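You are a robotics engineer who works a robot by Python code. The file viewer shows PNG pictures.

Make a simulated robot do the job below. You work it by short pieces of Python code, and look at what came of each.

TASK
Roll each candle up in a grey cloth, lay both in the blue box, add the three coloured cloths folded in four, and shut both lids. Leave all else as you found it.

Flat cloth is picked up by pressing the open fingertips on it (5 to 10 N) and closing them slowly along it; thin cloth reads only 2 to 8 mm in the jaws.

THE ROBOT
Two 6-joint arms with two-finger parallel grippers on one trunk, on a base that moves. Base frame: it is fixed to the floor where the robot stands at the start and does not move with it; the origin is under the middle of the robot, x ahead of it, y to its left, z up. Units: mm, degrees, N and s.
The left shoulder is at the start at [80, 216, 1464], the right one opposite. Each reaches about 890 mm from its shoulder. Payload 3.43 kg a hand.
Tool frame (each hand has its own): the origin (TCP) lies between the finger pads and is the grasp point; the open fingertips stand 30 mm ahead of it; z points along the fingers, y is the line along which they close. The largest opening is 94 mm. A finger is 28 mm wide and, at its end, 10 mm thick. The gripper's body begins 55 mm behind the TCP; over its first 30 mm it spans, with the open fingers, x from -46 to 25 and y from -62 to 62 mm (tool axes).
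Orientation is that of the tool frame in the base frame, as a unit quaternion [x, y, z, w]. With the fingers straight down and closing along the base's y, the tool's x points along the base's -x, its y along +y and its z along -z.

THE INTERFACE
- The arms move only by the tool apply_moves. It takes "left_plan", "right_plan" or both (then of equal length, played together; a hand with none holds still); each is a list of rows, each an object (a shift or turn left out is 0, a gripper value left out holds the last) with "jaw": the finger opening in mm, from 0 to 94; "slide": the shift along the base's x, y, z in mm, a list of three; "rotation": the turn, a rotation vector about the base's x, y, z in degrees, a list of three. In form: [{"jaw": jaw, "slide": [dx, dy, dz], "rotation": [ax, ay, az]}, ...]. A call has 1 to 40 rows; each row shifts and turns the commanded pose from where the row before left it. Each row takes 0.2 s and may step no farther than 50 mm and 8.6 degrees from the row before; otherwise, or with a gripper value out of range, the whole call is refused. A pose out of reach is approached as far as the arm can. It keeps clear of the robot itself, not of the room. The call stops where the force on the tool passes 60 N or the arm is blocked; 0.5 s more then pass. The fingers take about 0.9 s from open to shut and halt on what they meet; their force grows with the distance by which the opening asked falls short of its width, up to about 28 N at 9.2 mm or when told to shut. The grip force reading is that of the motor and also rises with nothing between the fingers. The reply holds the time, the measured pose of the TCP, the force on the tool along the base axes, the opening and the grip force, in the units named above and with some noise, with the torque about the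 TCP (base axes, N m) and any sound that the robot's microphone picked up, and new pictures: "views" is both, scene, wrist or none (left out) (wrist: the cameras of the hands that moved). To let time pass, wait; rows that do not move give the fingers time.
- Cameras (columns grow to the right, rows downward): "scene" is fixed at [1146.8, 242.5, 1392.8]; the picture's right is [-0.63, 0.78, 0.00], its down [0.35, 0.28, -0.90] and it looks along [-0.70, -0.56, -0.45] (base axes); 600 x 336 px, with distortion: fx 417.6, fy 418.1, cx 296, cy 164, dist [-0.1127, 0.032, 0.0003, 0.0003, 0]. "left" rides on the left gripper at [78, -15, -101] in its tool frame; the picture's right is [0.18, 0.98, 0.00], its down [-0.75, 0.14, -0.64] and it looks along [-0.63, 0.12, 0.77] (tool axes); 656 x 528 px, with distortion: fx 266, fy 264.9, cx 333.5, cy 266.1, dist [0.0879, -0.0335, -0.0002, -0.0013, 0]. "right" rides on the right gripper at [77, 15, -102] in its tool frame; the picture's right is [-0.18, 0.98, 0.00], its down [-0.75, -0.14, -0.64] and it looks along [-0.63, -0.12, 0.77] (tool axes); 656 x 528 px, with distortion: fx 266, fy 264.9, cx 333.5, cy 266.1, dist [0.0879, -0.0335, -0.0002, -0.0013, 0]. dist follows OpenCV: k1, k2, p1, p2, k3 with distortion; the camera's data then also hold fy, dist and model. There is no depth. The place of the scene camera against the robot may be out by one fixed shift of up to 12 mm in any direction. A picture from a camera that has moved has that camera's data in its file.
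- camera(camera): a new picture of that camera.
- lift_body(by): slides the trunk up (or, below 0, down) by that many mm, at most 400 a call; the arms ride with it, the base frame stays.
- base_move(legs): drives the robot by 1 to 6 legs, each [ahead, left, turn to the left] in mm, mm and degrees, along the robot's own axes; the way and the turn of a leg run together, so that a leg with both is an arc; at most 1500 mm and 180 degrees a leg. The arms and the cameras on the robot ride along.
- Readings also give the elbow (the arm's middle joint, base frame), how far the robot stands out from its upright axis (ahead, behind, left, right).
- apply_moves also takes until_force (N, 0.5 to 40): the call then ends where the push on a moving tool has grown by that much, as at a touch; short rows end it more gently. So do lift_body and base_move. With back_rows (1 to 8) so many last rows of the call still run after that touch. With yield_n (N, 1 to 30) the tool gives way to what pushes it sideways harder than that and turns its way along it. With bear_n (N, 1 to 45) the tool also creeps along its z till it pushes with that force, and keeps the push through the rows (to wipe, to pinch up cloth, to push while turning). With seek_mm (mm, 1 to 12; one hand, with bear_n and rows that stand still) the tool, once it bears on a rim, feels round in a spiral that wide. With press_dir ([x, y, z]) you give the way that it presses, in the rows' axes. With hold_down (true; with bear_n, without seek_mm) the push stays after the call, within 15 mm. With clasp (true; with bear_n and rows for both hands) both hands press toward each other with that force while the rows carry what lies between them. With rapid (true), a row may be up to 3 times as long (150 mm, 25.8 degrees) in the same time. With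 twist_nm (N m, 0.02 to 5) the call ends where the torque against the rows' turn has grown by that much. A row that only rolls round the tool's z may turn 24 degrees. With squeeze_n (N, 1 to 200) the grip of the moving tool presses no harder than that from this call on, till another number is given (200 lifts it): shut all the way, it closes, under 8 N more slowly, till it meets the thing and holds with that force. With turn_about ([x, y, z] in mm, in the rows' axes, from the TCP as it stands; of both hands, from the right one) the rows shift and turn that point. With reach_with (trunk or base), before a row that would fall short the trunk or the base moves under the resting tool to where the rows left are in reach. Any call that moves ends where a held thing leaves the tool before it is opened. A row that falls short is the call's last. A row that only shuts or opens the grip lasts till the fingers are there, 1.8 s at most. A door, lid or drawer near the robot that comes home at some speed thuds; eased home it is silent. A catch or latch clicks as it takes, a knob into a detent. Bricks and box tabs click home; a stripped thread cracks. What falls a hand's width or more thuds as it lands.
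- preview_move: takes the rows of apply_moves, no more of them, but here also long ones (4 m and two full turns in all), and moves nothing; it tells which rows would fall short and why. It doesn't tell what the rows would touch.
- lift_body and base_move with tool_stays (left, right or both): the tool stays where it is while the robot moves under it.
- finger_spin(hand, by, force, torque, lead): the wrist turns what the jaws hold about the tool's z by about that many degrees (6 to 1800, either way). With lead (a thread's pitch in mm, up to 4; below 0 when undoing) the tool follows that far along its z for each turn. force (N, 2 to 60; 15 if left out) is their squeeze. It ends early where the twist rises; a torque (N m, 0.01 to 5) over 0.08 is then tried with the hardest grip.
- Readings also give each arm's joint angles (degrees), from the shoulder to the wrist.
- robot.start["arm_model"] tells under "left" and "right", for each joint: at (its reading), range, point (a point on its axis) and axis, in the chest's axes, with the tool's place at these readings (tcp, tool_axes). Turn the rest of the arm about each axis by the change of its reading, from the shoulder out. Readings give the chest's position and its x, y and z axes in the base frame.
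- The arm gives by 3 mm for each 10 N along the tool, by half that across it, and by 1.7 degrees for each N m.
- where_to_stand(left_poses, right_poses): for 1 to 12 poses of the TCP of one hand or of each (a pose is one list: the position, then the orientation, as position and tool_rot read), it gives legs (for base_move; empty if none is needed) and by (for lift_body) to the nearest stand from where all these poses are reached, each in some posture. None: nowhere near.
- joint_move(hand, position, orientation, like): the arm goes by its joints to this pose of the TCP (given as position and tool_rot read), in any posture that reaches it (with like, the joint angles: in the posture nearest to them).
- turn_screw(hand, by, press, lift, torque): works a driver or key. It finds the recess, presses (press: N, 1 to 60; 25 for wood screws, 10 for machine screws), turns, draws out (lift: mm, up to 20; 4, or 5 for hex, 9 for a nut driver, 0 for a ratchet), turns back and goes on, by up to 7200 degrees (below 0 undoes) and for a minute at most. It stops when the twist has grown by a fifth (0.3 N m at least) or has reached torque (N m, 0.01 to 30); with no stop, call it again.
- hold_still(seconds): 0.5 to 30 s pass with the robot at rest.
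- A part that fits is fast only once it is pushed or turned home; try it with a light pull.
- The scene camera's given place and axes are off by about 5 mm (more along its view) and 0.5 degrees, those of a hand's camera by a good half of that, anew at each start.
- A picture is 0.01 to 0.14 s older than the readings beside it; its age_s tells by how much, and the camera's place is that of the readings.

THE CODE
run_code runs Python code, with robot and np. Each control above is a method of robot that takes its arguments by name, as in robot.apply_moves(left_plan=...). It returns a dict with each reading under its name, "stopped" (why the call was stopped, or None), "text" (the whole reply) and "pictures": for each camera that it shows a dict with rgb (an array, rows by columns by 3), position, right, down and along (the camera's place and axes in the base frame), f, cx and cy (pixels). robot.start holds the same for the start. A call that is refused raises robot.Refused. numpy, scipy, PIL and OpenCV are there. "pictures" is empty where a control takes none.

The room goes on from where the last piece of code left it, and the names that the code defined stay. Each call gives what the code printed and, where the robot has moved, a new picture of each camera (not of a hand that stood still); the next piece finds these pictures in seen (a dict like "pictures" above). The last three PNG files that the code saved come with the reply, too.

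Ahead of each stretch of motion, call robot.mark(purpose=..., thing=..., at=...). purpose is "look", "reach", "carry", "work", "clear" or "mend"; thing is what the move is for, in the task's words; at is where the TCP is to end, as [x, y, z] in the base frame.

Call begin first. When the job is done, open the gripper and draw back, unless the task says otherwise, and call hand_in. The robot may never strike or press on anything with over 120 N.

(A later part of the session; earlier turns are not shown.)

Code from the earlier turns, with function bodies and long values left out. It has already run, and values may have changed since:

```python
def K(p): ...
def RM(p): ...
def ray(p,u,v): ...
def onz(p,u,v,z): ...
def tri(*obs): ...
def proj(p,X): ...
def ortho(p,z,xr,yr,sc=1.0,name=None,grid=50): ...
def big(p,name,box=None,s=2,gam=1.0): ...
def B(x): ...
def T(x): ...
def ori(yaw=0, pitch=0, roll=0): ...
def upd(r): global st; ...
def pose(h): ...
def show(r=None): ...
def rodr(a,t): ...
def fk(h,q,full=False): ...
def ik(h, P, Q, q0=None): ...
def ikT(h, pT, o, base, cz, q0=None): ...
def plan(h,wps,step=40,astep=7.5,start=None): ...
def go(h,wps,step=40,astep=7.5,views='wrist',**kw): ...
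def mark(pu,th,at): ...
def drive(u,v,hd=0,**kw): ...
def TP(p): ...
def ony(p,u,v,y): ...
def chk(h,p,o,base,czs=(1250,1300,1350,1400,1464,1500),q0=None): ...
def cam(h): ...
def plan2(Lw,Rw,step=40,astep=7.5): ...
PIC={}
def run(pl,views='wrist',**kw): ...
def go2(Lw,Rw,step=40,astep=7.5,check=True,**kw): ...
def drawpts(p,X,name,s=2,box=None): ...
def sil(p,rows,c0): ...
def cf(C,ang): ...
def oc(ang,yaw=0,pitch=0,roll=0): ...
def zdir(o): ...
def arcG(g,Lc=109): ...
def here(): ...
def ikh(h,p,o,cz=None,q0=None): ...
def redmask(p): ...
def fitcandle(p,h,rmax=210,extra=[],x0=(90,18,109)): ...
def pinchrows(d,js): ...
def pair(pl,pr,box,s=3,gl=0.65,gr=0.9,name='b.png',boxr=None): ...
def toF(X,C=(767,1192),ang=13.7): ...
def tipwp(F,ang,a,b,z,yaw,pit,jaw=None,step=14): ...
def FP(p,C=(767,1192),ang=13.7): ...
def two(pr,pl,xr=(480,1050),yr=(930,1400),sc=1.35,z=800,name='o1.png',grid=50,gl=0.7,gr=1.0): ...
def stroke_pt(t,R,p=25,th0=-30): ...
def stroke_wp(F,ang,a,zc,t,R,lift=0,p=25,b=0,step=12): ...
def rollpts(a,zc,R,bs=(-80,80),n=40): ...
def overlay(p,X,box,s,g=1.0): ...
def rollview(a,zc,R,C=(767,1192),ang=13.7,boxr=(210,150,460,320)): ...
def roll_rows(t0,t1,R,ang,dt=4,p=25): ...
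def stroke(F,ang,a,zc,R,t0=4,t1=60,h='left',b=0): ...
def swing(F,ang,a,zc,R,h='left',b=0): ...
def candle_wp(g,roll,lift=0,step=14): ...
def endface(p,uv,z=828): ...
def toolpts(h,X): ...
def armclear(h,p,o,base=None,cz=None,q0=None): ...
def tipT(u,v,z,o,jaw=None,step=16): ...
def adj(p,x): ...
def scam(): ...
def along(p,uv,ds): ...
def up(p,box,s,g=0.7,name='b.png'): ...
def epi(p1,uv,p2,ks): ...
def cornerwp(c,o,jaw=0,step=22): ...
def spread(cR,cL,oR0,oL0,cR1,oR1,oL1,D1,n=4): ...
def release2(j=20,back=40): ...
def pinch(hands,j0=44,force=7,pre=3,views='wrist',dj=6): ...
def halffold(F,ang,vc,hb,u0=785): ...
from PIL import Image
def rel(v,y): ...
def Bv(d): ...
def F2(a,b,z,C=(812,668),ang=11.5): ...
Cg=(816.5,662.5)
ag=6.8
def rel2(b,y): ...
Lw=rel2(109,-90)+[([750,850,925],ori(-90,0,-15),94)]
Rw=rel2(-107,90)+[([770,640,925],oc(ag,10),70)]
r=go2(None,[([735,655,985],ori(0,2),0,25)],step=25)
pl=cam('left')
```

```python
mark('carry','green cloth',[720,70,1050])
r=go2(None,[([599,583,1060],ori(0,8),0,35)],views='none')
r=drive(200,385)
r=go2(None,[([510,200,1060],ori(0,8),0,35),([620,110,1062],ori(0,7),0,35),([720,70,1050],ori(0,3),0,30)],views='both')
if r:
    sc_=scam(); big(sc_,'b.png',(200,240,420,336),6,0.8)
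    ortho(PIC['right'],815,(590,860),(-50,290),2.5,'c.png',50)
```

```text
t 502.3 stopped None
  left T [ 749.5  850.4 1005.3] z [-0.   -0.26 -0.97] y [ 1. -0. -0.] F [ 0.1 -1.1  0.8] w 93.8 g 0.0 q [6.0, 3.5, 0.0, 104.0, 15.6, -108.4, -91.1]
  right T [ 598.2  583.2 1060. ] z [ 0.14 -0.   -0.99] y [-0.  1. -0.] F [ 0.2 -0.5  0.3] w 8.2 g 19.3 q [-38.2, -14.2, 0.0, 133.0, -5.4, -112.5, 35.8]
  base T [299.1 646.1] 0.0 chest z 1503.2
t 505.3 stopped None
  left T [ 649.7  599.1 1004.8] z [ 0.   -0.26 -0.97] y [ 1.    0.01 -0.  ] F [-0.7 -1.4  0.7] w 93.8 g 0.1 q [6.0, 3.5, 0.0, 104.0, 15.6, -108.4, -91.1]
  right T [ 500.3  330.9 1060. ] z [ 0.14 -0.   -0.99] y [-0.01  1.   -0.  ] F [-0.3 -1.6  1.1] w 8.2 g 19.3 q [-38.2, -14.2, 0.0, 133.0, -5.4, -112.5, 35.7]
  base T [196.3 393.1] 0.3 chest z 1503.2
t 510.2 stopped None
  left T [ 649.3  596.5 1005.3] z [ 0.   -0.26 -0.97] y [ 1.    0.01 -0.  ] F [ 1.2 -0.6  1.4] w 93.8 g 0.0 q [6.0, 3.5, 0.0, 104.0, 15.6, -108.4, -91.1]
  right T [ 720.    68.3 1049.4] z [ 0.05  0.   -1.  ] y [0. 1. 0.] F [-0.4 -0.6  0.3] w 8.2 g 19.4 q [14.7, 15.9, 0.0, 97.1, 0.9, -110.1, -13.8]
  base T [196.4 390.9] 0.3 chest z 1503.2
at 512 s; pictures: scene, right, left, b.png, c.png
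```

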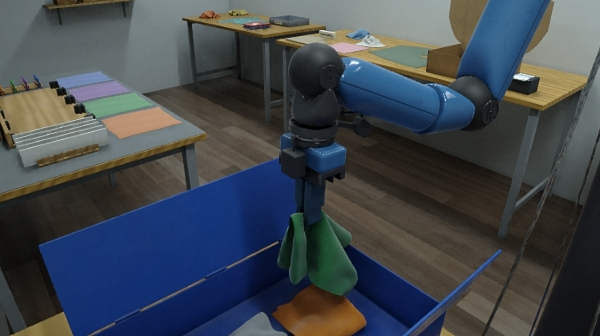

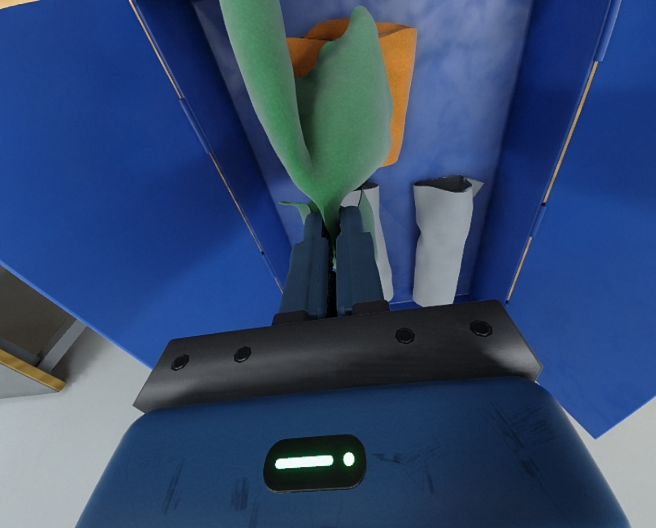

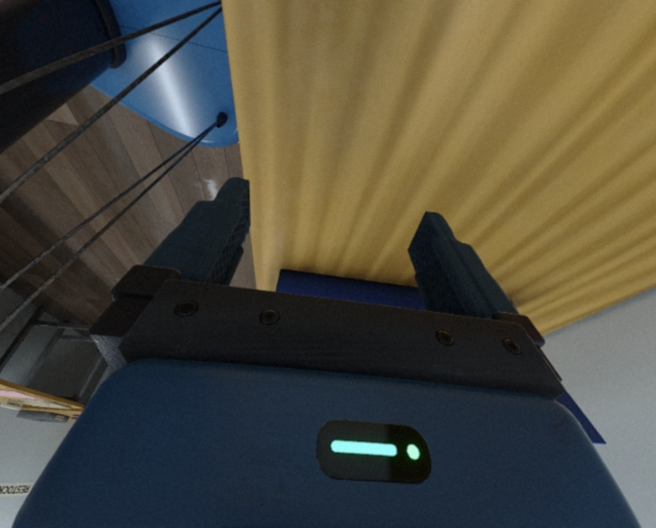

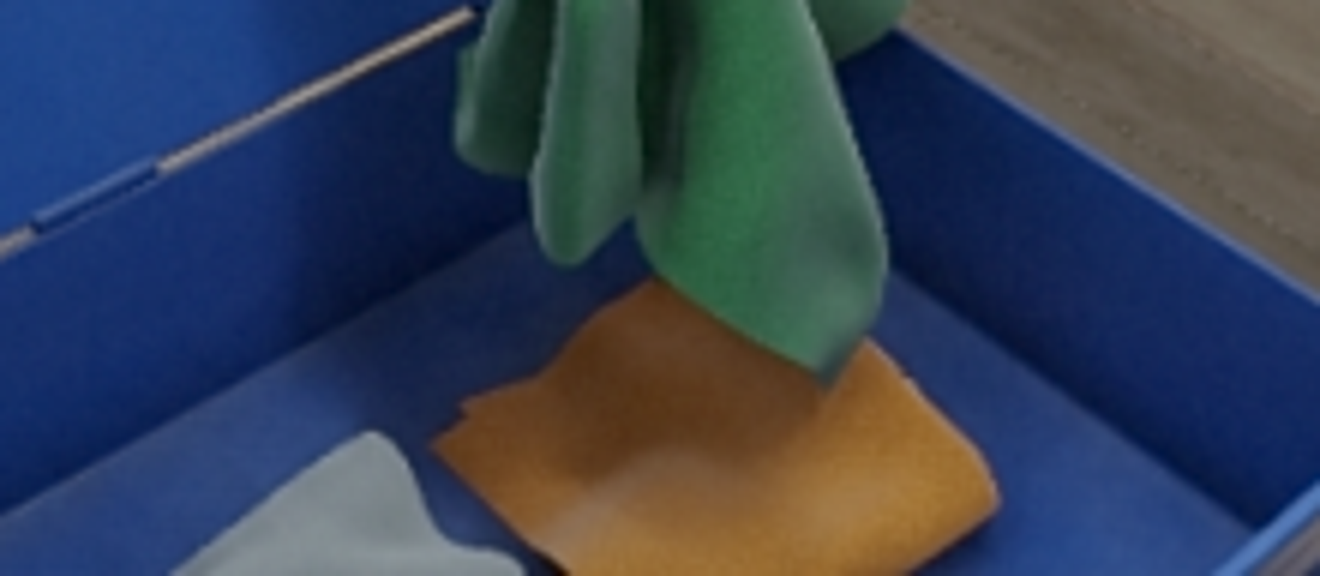

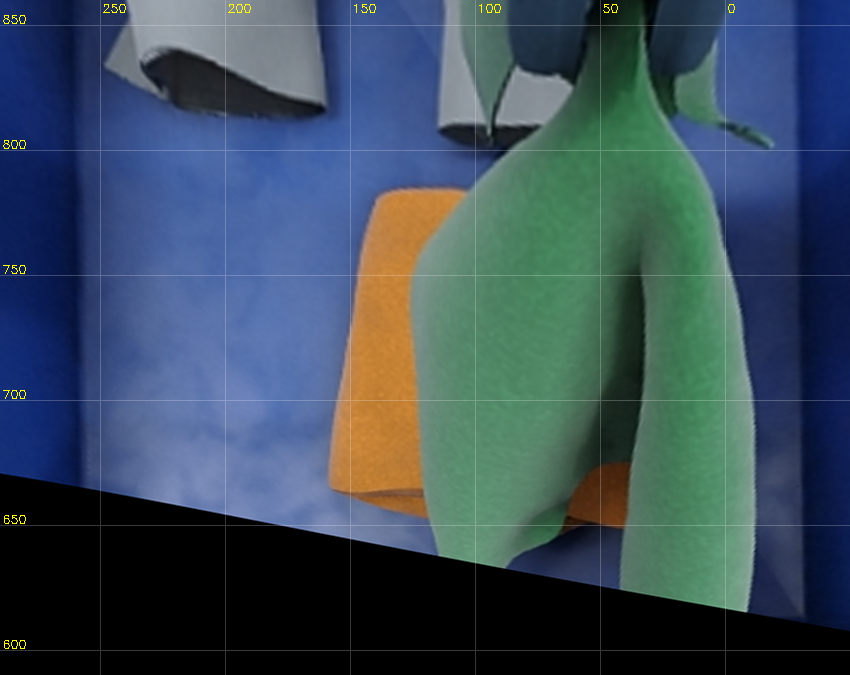

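```python
sc_=scam(); big(sc_,'b.png',(255,180,385,320),8,0.7)
pr=cam('right'); big(pr,'c.png',(200,0,440,280),4,0.8)
```

```text
at 512 s; pictures: b.png, c.png
```

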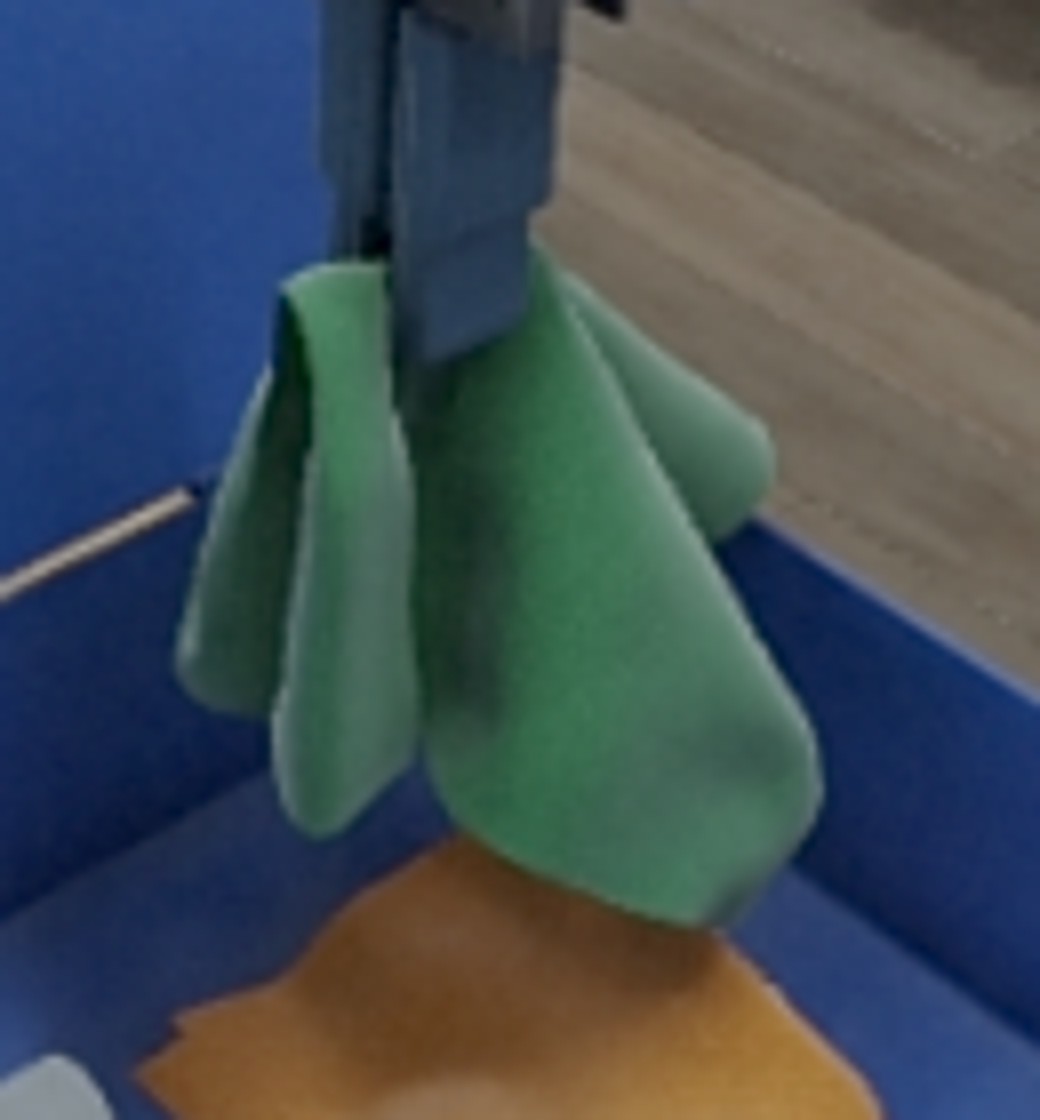

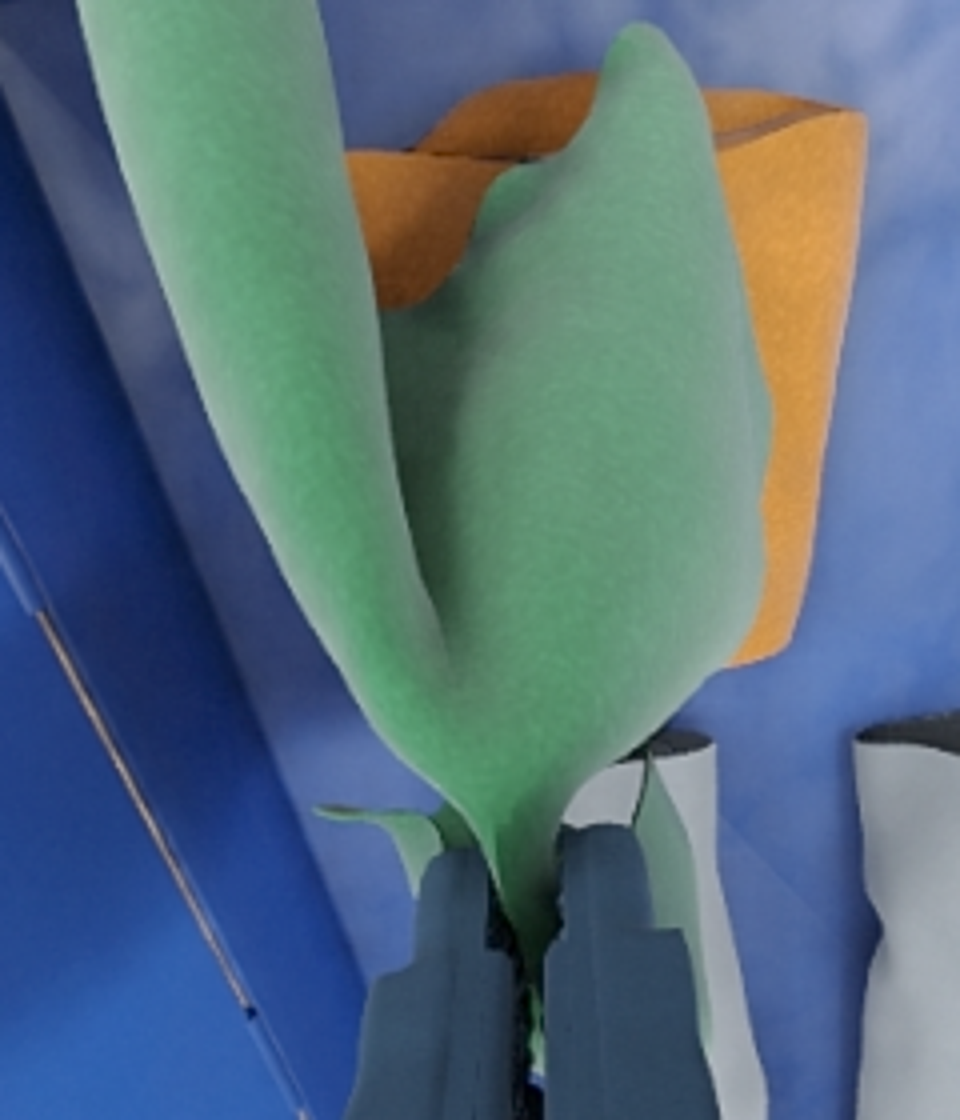

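```python
print(tri((sc_,344.4,295.6),(pr,360,6)))
r=upd(robot.hold_still(seconds=1.0));show(r)
sc2=scam(); big(sc2,'b.png',(255,180,385,320),8,0.7)
pr2=cam('right'); big(pr2,'c.png',(150,0,440,280),3.5,0.8)
```

```text
(array([645.9, 103.1, 833.6]), [7.5, 7.5])
t 512.7 stopped None
  left T [ 649.   596.6 1005.5] z [ 0.   -0.26 -0.97] y [ 1.    0.01 -0.  ] F [ 1.3 -0.4  1.4] w 93.8 g 0.1 q [6.0, 3.5, 0.0, 104.0, 15.6, -108.4, -91.1]
  right T [ 720.1   68.4 1050.2] z [ 0.05  0.   -1.  ] y [0. 1. 0.] F [-0.2 -0.8  0.1] w 8.2 g 19.4 q [14.6, 16.0, 0.0, 97.0, 0.9, -110.2, -13.8]
  base T [196.4 390.9] 0.3 chest z 1503.2
at 514 s; pictures: scene, b.png, c.png
```

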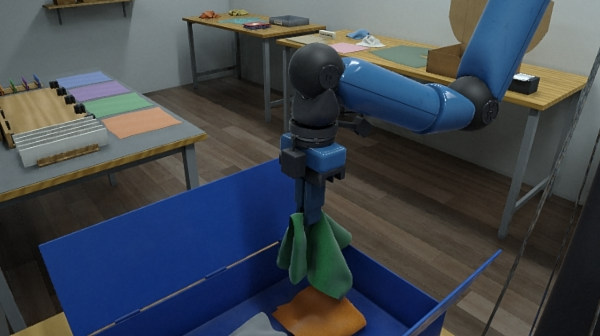

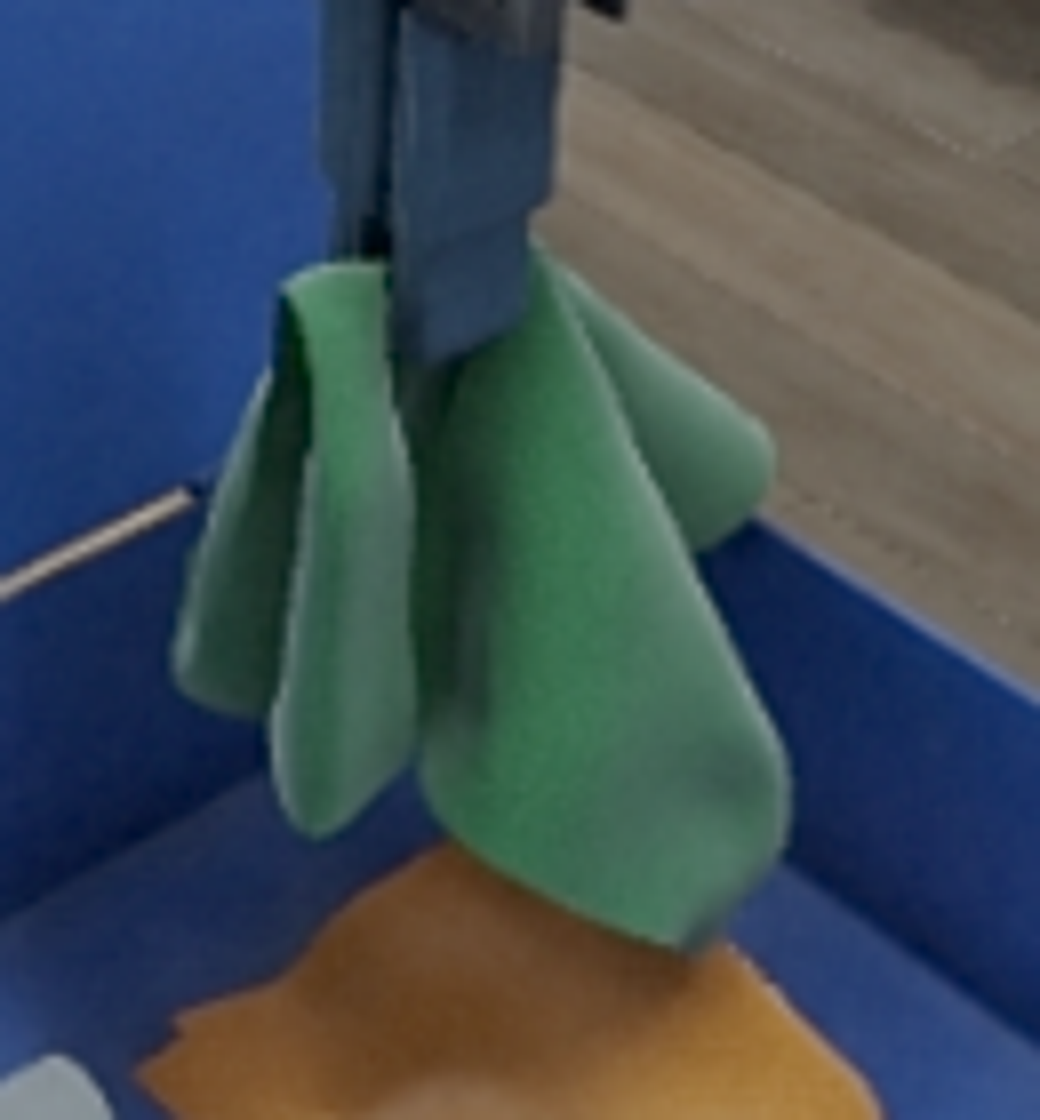

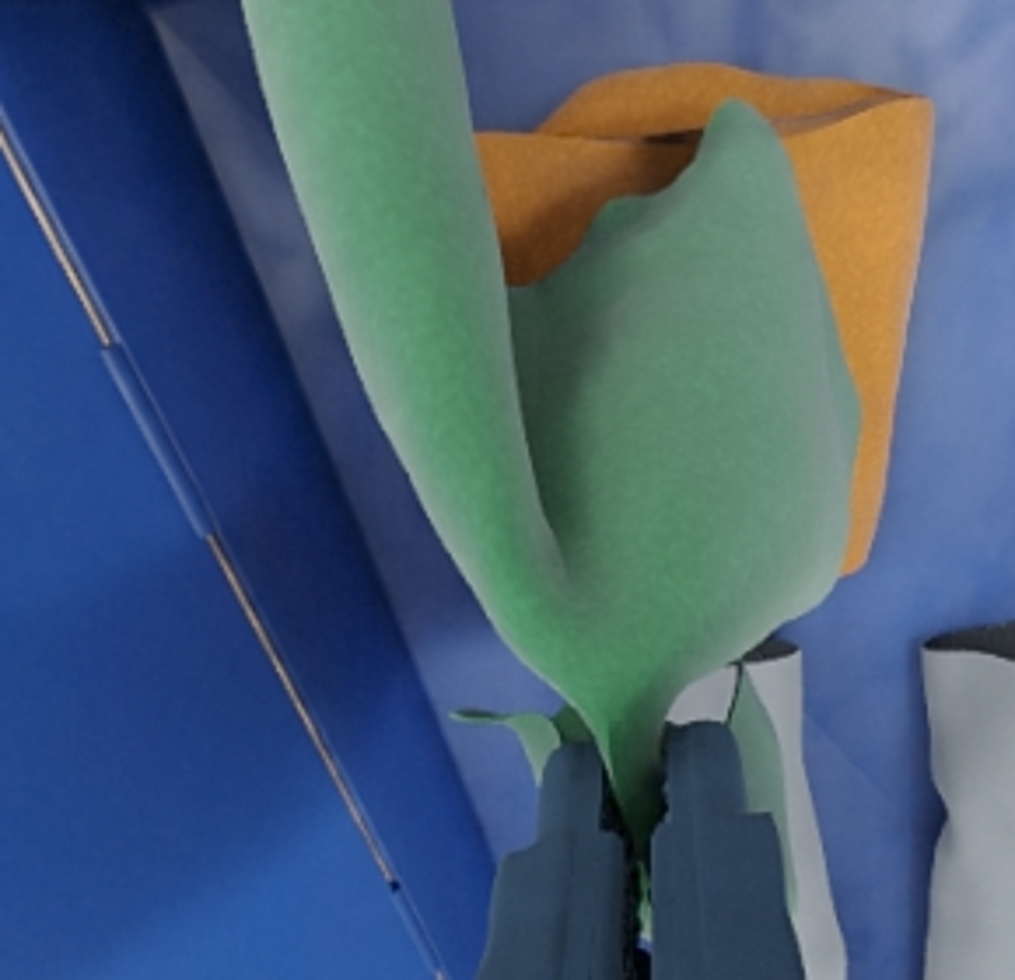

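```python
print(tri((sc2,340.6,298.7),(pr2,360,28.6)))
print('hem R corner',tri((sc2,255+180/8,180+665/8),(pr2,150+452/3.5,716/3.5)))
for nm,(x,y) in dict(rl=(255+775/8,180+450/8),rl2=(255+700/8,180+555/8),hemL=(255+320/8,180+838/8),bul=(255+790/8,180+800/8)).items():
    print(nm,[onz(sc2,x,y,z).round(0).tolist() for z in (860,900,920,940,960,980)])
```

```text
(array([658. , 102.8, 833.2]), [5.7, 5.7])
hem R corner (array([750.5,  18.2, 920.1]), [8.2, 8.2])
rl [[536.0, 5.0, 860.0], [576.0, 40.0, 900.0], [597.0, 58.0, 920.0], [617.0, 76.0, 940.0], [638.0, 94.0, 960.0], [658.0, 112.0, 980.0]]
rl2 [[582.0, 23.0, 860.0], [619.0, 57.0, 900.0], [638.0, 74.0, 920.0], [657.0, 91.0, 940.0], [676.0, 108.0, 960.0], [694.0, 126.0, 980.0]]
hemL [[720.0, 39.0, 860.0], [747.0, 72.0, 900.0], [761.0, 88.0, 920.0], [774.0, 105.0, 940.0], [788.0, 121.0, 960.0], [801.0, 138.0, 980.0]]
bul [[630.0, 99.0, 860.0], [664.0, 128.0, 900.0], [681.0, 142.0, 920.0], [698.0, 156.0, 940.0], [715.0, 171.0, 960.0], [732.0, 185.0, 980.0]]
at 514 s; pictures: none, as the robot has not moved
```

```python
X=np.array([[x,y,z] for x in(-14,14) for y in(-14,14) for z in np.arange(-20,31,5)])
Xt=toolpts('right',X)
rim=np.array([[599,v,898] for v in range(-37,272,10)]+[[u,-37,898] for u in range(599,800,10)])
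Image.fromarray(overlay(sc2,np.vstack([Xt,rim]),(235,170,405,330),6,0.7)).save('b.png')
```

```text
at 514 s; pictures: b.png
```

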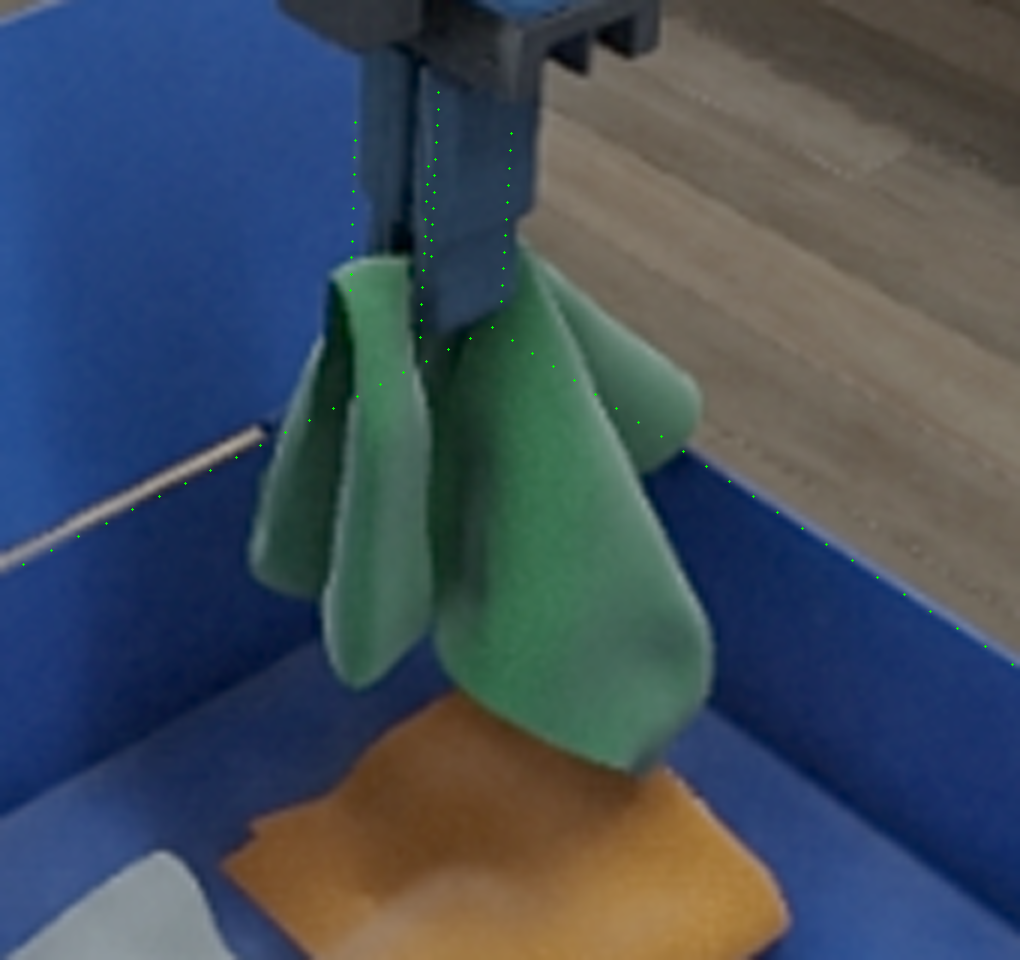

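```python
Rw=[([700,70,1140],ori(0,18),0,25),([640,85,1165],ori(0,26),0,25),([510,190,1160],ori(0,32),0,30),([495,325,1120],ori(0,25),0,30)]
pl_=plan2(None,Rw,30,7.5);print(robot.preview_move(**pl_)['text'][:600])
for w in Rw: print(armclear('right',np.array(w[0],float),w[1],(196,391),1503))
```

```text
right hand would fall short: row 10, 11, 12, 13 (row 10: joint 3 at its end (1 is at the shoulder); short by 18.0 mm and 1.0 degrees; another posture of the arm reaches the last pose; with reach_with the robot looks for a place from which the rows are in reach)
{'err': 0.0, 'clear': 270, 'elbow': [382.0, 144.0, 1156.0], 'q': [16.0, 12.0, 119.0, 5.0, -113.0, -13.0]}
{'err': 0.0, 'clear': 295, 'elbow': [319.0, 161.0, 1142.0], 'q': [18.0, 1.0, 136.0, 8.0, -112.0, -13.0]}
{'err': 55.9, 'clear': 258, 'elbow': [147.0, 159.0, 1163.0], 'q': [-8.0, -27.0, 147.0, -4.0, -89.0, 6.0]}
{'err': 0.0, 'clear': 254, 'elbow': [224.0, 117.0, 1147.0], 'q': [-48.0, -18.0, 144.0, -19.0, -108.0, 39.0]}
at 514 s; pictures: scene
```

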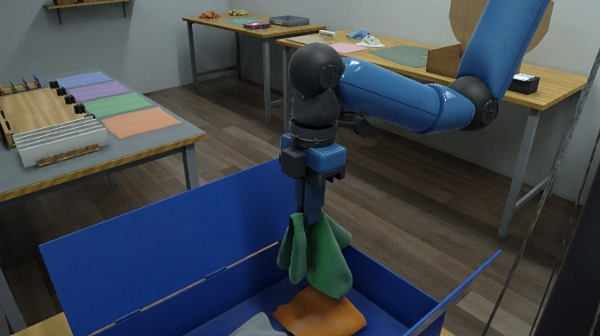

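```python
Rw=[([700,70,1138],ori(0,17),0,25),([635,85,1155],ori(0,23),0,25),([560,120,1130],ori(0,20),0,28),([512,195,1085],ori(0,12),0,30),([498,325,1072],ori(0,10),0,35)]
mark('mend','green cloth',[498,325,1072])
r=go2(None,Rw,step=30,views='both')
```

```text
t 519.1 stopped None
  left T [ 649.   596.9 1005.4] z [ 0.   -0.26 -0.97] y [ 1.    0.01 -0.  ] F [ 1.2 -0.8  2. ] w 93.8 g 0.1 q [6.0, 3.5, 0.0, 104.0, 15.6, -108.4, -91.1]
  right T [ 499.2  325.4 1072.6] z [ 0.17 -0.01 -0.98] y [-0.    1.   -0.01] F [-0.4 -1.2  0.6] w 8.1 g 19.0 q [-38.9, -14.7, 0.0, 135.6, -7.1, -113.0, 36.1]
  base T [196.4 390.9] 0.3 chest z 1503.2
at 520 s; pictures: scene, right
```

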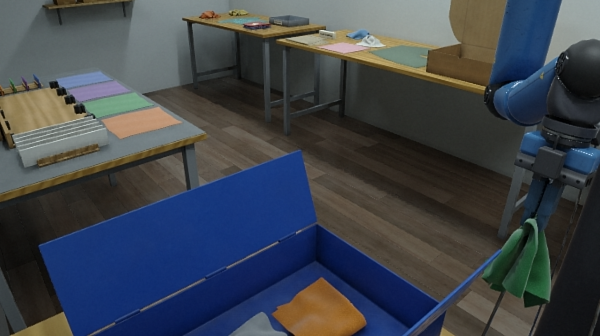

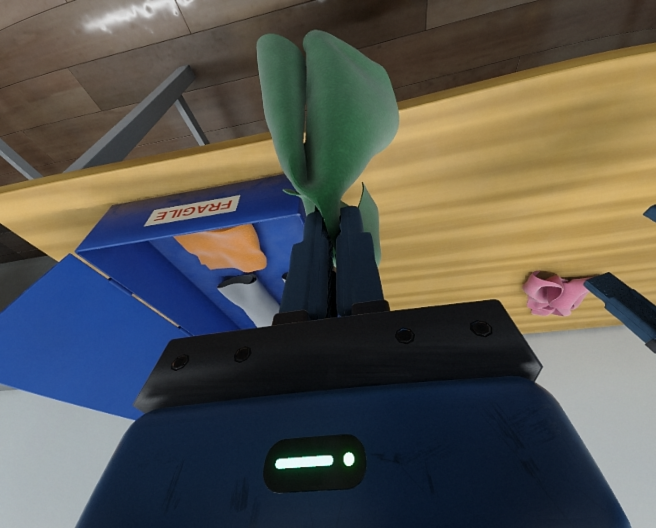

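```python
sc2=scam(); big(sc2,'b.png',(470,195,590,325),8,0.65)
pr2=cam('right'); big(pr2,'c.png',(230,10,430,290),4,0.8)
for nm,(x,y) in dict(a=(527,306),b=(545,301),c=(484,278)).items():
    print(nm,[onz(sc2,x,y,z).round(0).tolist() for z in (840,870,900,930,960)])
```

```text
a [[430.0, 341.0, 840.0], [466.0, 349.0, 870.0], [501.0, 356.0, 900.0], [536.0, 364.0, 930.0], [571.0, 371.0, 960.0]]
b [[393.0, 359.0, 840.0], [431.0, 365.0, 870.0], [468.0, 372.0, 900.0], [505.0, 378.0, 930.0], [542.0, 385.0, 960.0]]
c [[420.0, 250.0, 840.0], [456.0, 262.0, 870.0], [492.0, 275.0, 900.0], [528.0, 287.0, 930.0], [564.0, 300.0, 960.0]]
at 522 s; pictures: b.png, c.png
```

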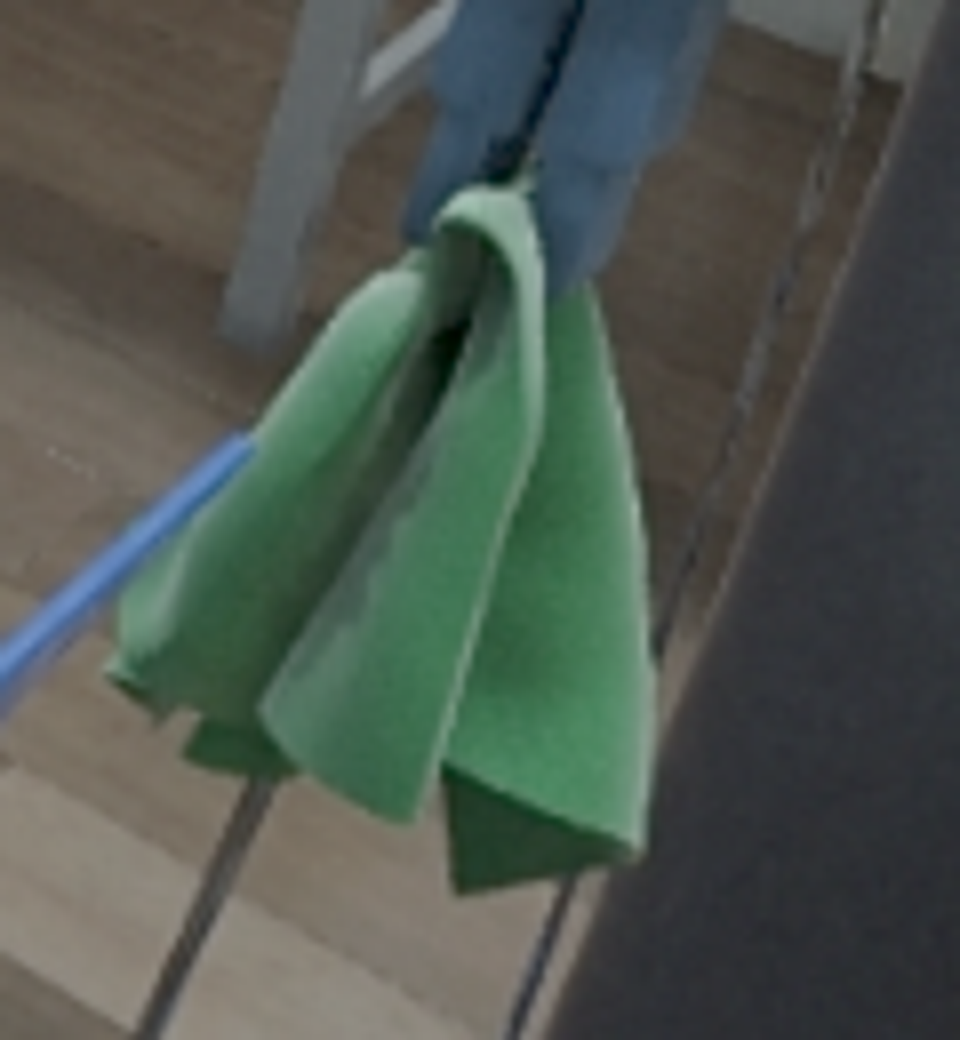

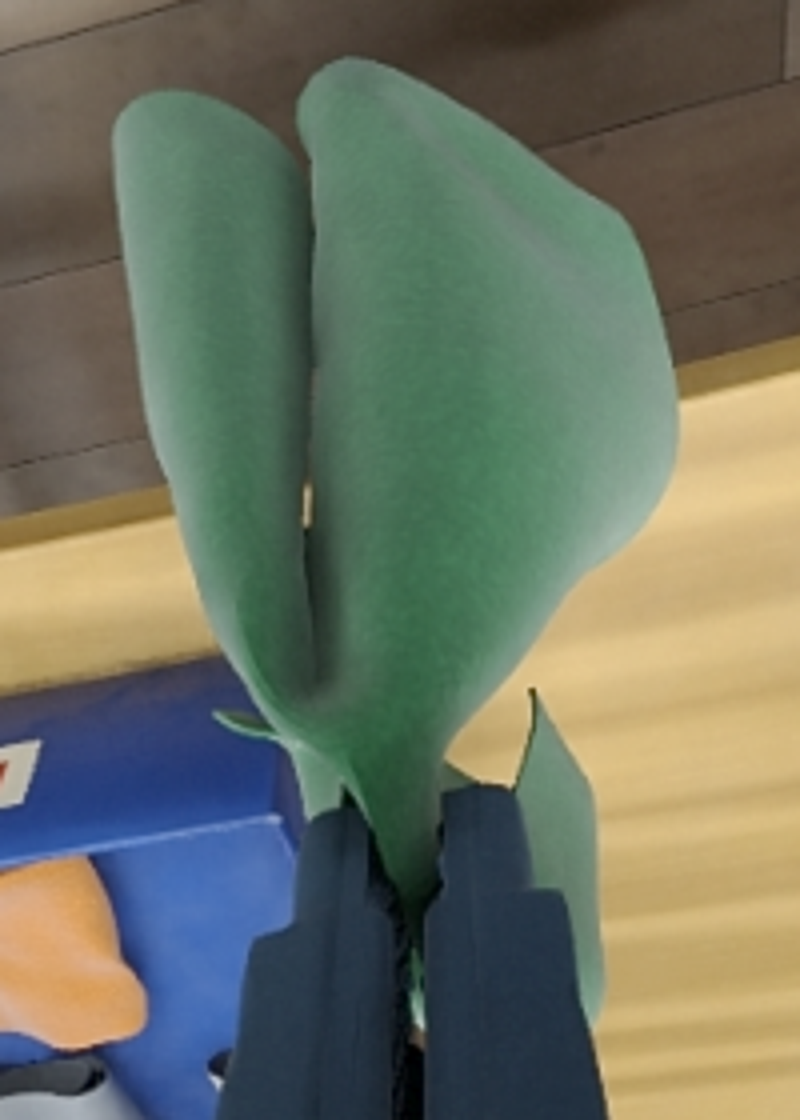

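```python
mark('mend','green cloth',[904,582,846])
r=drive(299,646)
W=[tipT(660,595,1010,ori(0,6),0,30),tipT(735,600,962,ori(0,7),0,30),tipT(805,596,925,ori(0,12),0,25),tipT(860,590,878,ori(0,20),0,25),tipT(900,584,838,ori(0,26),0,20),tipT(918,582,820,ori(0,28),0,14)]
r=go2(None,W,step=30,views='wrist')
pl=cam('left'); pr=PIC['right']
Image.fromarray(np.hstack([pl['rgb'][::-1,::-1],pr['rgb'][::-1,::-1]])).resize((1968,792),Image.LANCZOS).save('b.png')
```

```text
t 524.4 stopped None
  left T [ 747.1  840.7 1006.8] z [ 0.   -0.25 -0.97] y [1. 0. 0.] F [-0.5 -0.9  0.8] w 93.8 g 0.0 q [6.0, 3.5, 0.0, 104.0, 15.6, -108.4, -91.1]
  right T [ 595.9  569.6 1072.6] z [ 0.18 -0.   -0.98] y [0. 1. 0.] F [ 0.5 -0.1  1.5] w 8.1 g 19.5 q [-38.9, -14.7, 0.0, 135.6, -7.2, -113.0, 36.1]
  base T [295.7 641.6] 0.0 chest z 1503.2
t 529.9 stopped None
  left T [ 748.2  844.  1005.5] z [ 0.   -0.26 -0.97] y [1. 0. 0.] F [ 0.5 -0.7  1.8] w 93.8 g 0.1 q [6.0, 3.5, 0.0, 104.0, 15.6, -108.4, -91.1]
  right T [904.3 585.8 846.6] z [ 0.47 -0.   -0.88] y [ 0.  1. -0.] F [-1.  -1.9  1.3] w 8.1 g 19.1 q [-20.4, 24.1, 0.0, 42.5, -14.7, -41.1, 29.5]
  base T [295.7 641.6] 0.0 chest z 1503.2
at 530 s; pictures: scene, right, left, b.png
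```

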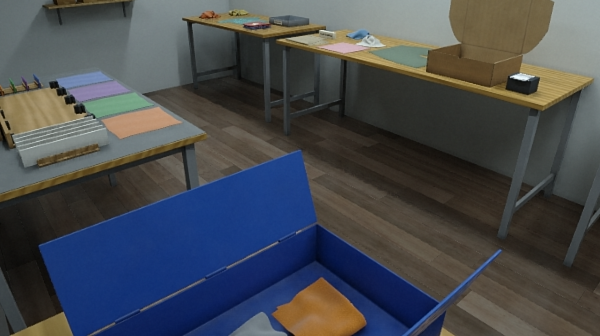

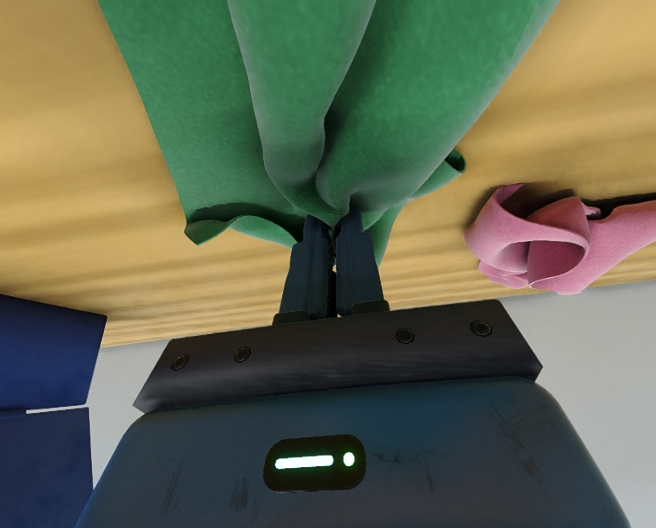

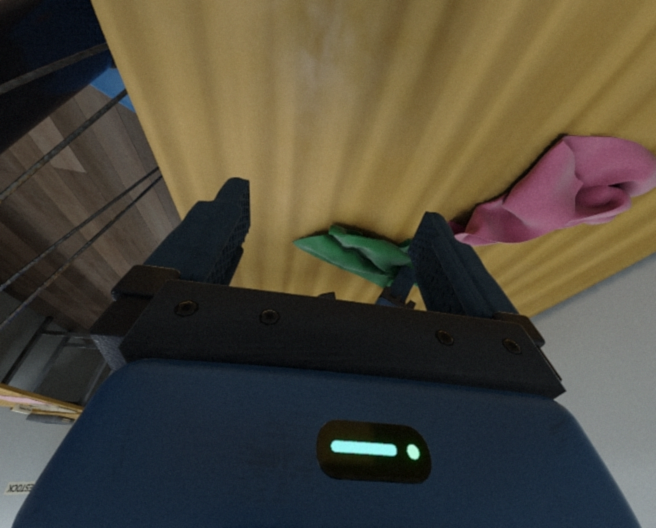

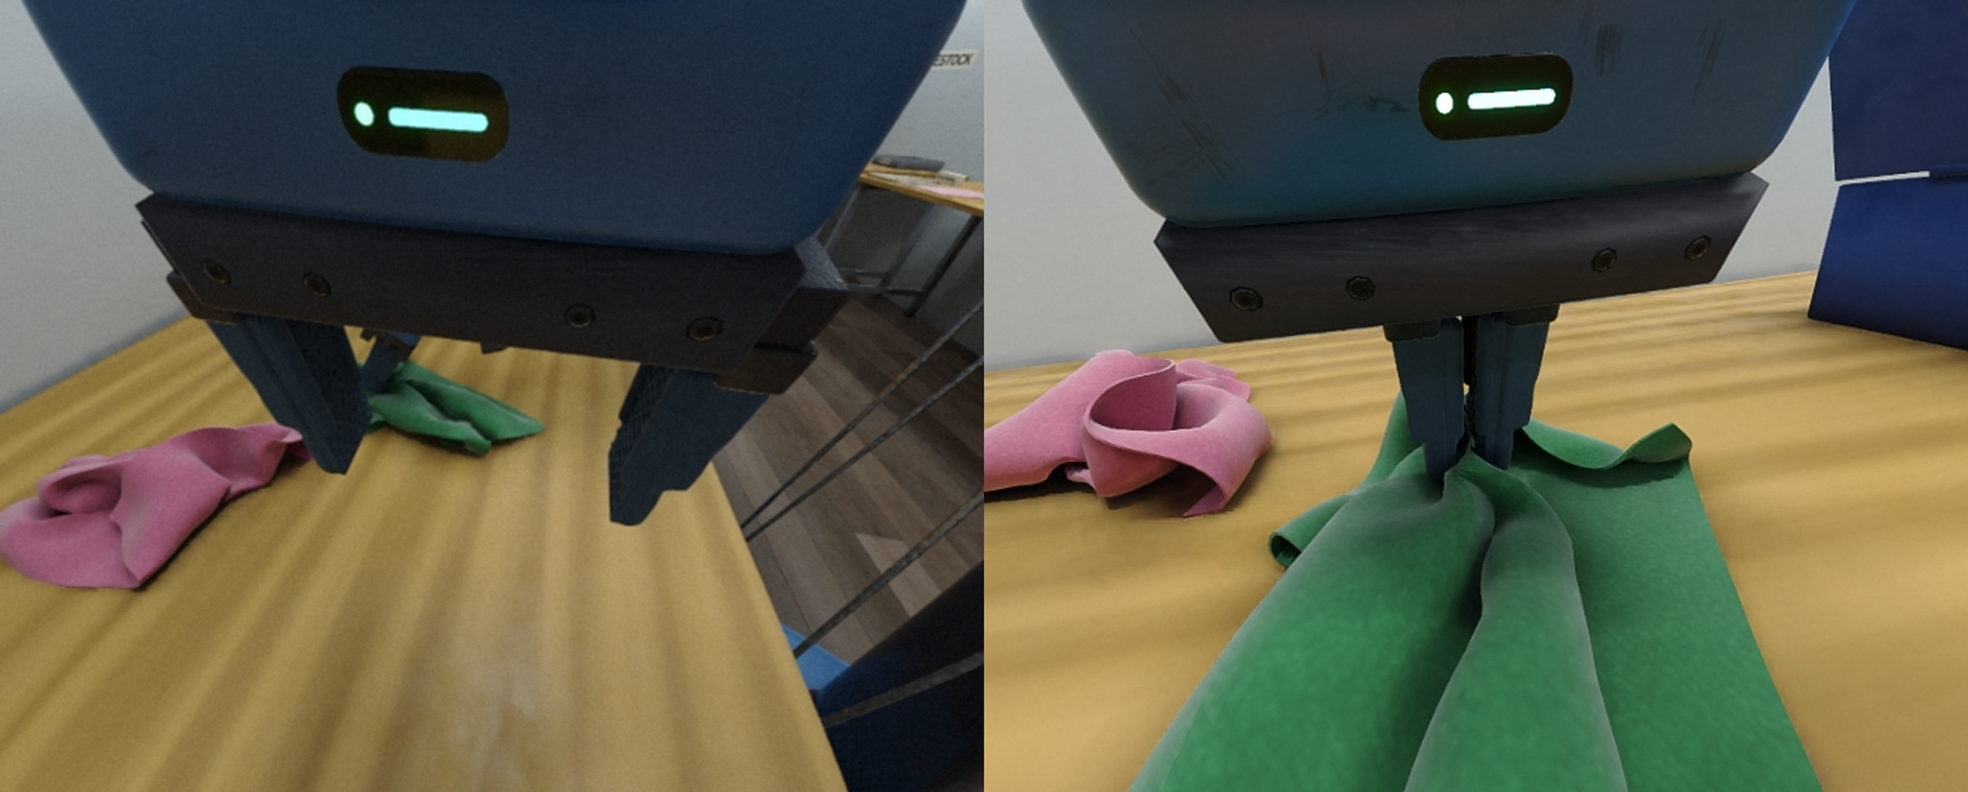

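```python
print(onz(pl,293,243,802),onz(pl,332,225,802))
P,Q=pose('right');p_=T(P)
Rw=[(p_+[0,0,1],None,28),(p_+[0,0,2],None,28),(p_+[0,0,3],None,28),(p_+[-10,0,45],None,28,14),([860,560,930],ori(25,18),44),([750,500,915],ori(90),44)]
Lw=[None,None,None,None,([750,790,985],ori(-90,0,-12),60),([750,675,915],ori(-90),44)]
mark('mend','green cloth corners',[750,500,915])
r=go2(Lw,Rw,step=35)
two(PIC['right'],PIC['left'],(650,1000),(420,740),2.2,803,grid=50)
```

```text
[716.30279949 599.3733862  802.        ] [771.5952253  655.73502038 802.        ]
t 534.5 stopped None
  left T [750.  674.8 914.9] z [-0.  0. -1.] y [ 1.  0. -0.] F [-0.4  0.   0.5] w 43.8 g 0.1 q [-26.2, 9.5, 0.0, 81.4, 0.0, -90.9, -63.8]
  right T [751.1 499.3 914.6] z [ 0. -0. -1.] y [-1. -0. -0.] F [-1.6 -2.1  0.3] w 44.1 g 0.0 q [-11.2, 3.7, 0.0, 88.6, -0.2, -92.1, -78.8]
  base T [295.7 641.6] 0.0 chest z 1503.2
at 534 s; pictures: scene, right, left, o1.png
```

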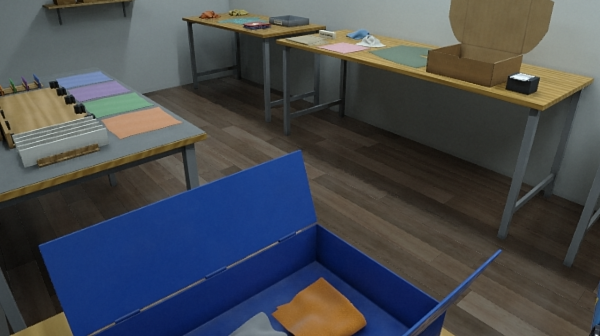

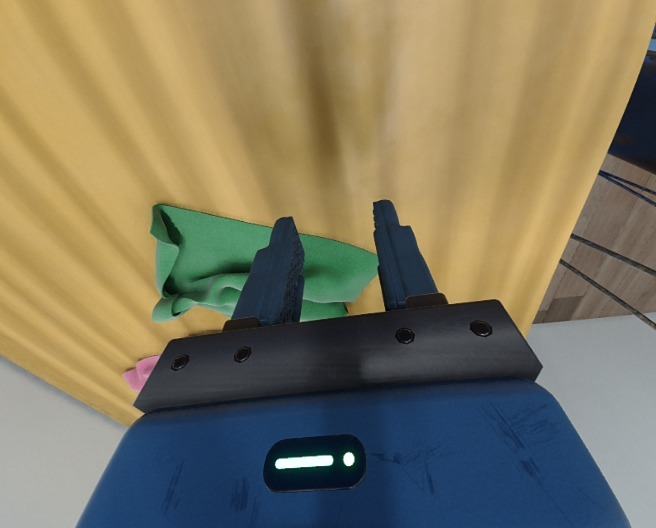

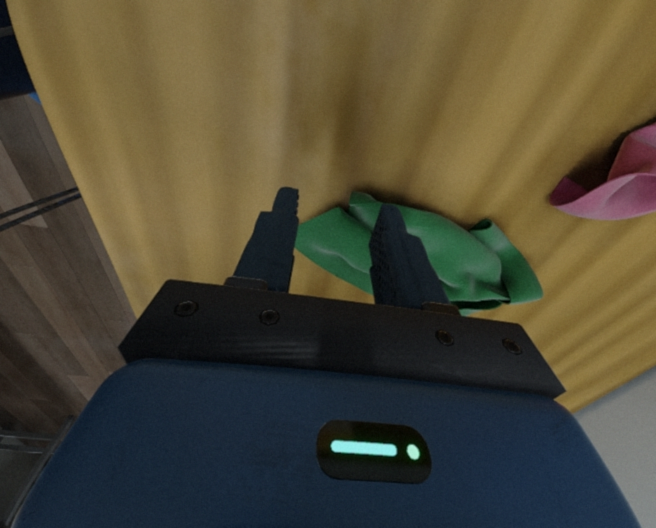

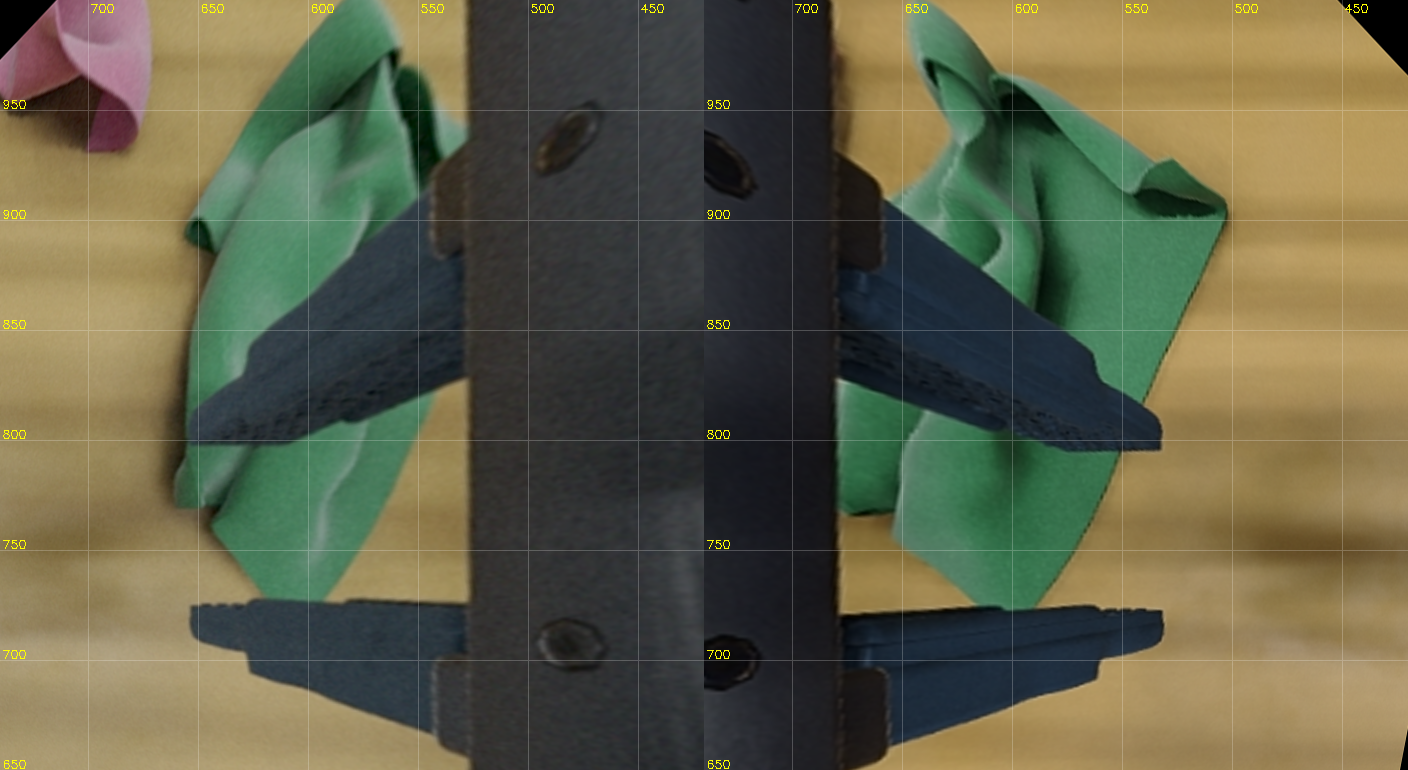

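```python
Rw=[([742,590,875],oc(-42,90),42),([741.6,599.6,835],oc(-42,90),42,16)]
Lw=[([745,745,915],ori(-90),44),None]
mark('mend','green cloth corner',[741.6,599.6,832])
r=go2(Lw,Rw,step=25,views='wrist')
up(PIC['right'],(200,100,470,330),3.5,0.9,'c.png')
r=pinch(['right'],j0=42,force=7)
up(PIC['right'],(200,100,470,330),3.5,0.9)
```

```text
t 536.9 stopped None
  left T [744.  745.  914.9] z [ 0.  0. -1.] y [1. 0. 0.] F [-0.6  0.6  1.2] w 43.8 g 0.1 q [-17.1, 4.4, 0.0, 87.8, 0.0, -92.2, -72.9]
  right T [740.9 600.9 834.9] z [ 0.  0. -1.] y [-0.74  0.67 -0.  ] F [0.1 0.1 0.9] w 41.1 g 0.0 q [-25.7, 10.6, 0.0, 65.2, -0.1, -75.5, -22.1]
  base T [295.7 641.6] 0.0 chest z 1503.2
t 550.5 stopped None
  left T [743.8 744.9 915.1] z [ 0.  0. -1.] y [1. 0. 0.] F [-0.9  0.6  1.2] w 43.8 g 0.0 q [-17.1, 4.4, 0.0, 87.8, 0.0, -92.2, -72.9]
  right T [742.2 601.1 832.7] z [ 0.01 -0.   -1.  ] y [-0.74  0.67 -0.01] F [ 1.1 -1.4  7. ] w 3.4 g 4.3 q [-25.7, 10.9, 0.0, 64.3, -0.2, -74.8, -22.1]
  base T [295.7 641.6] 0.0 chest z 1503.2
at 551 s; pictures: scene, right, left, c.png, b.png
```

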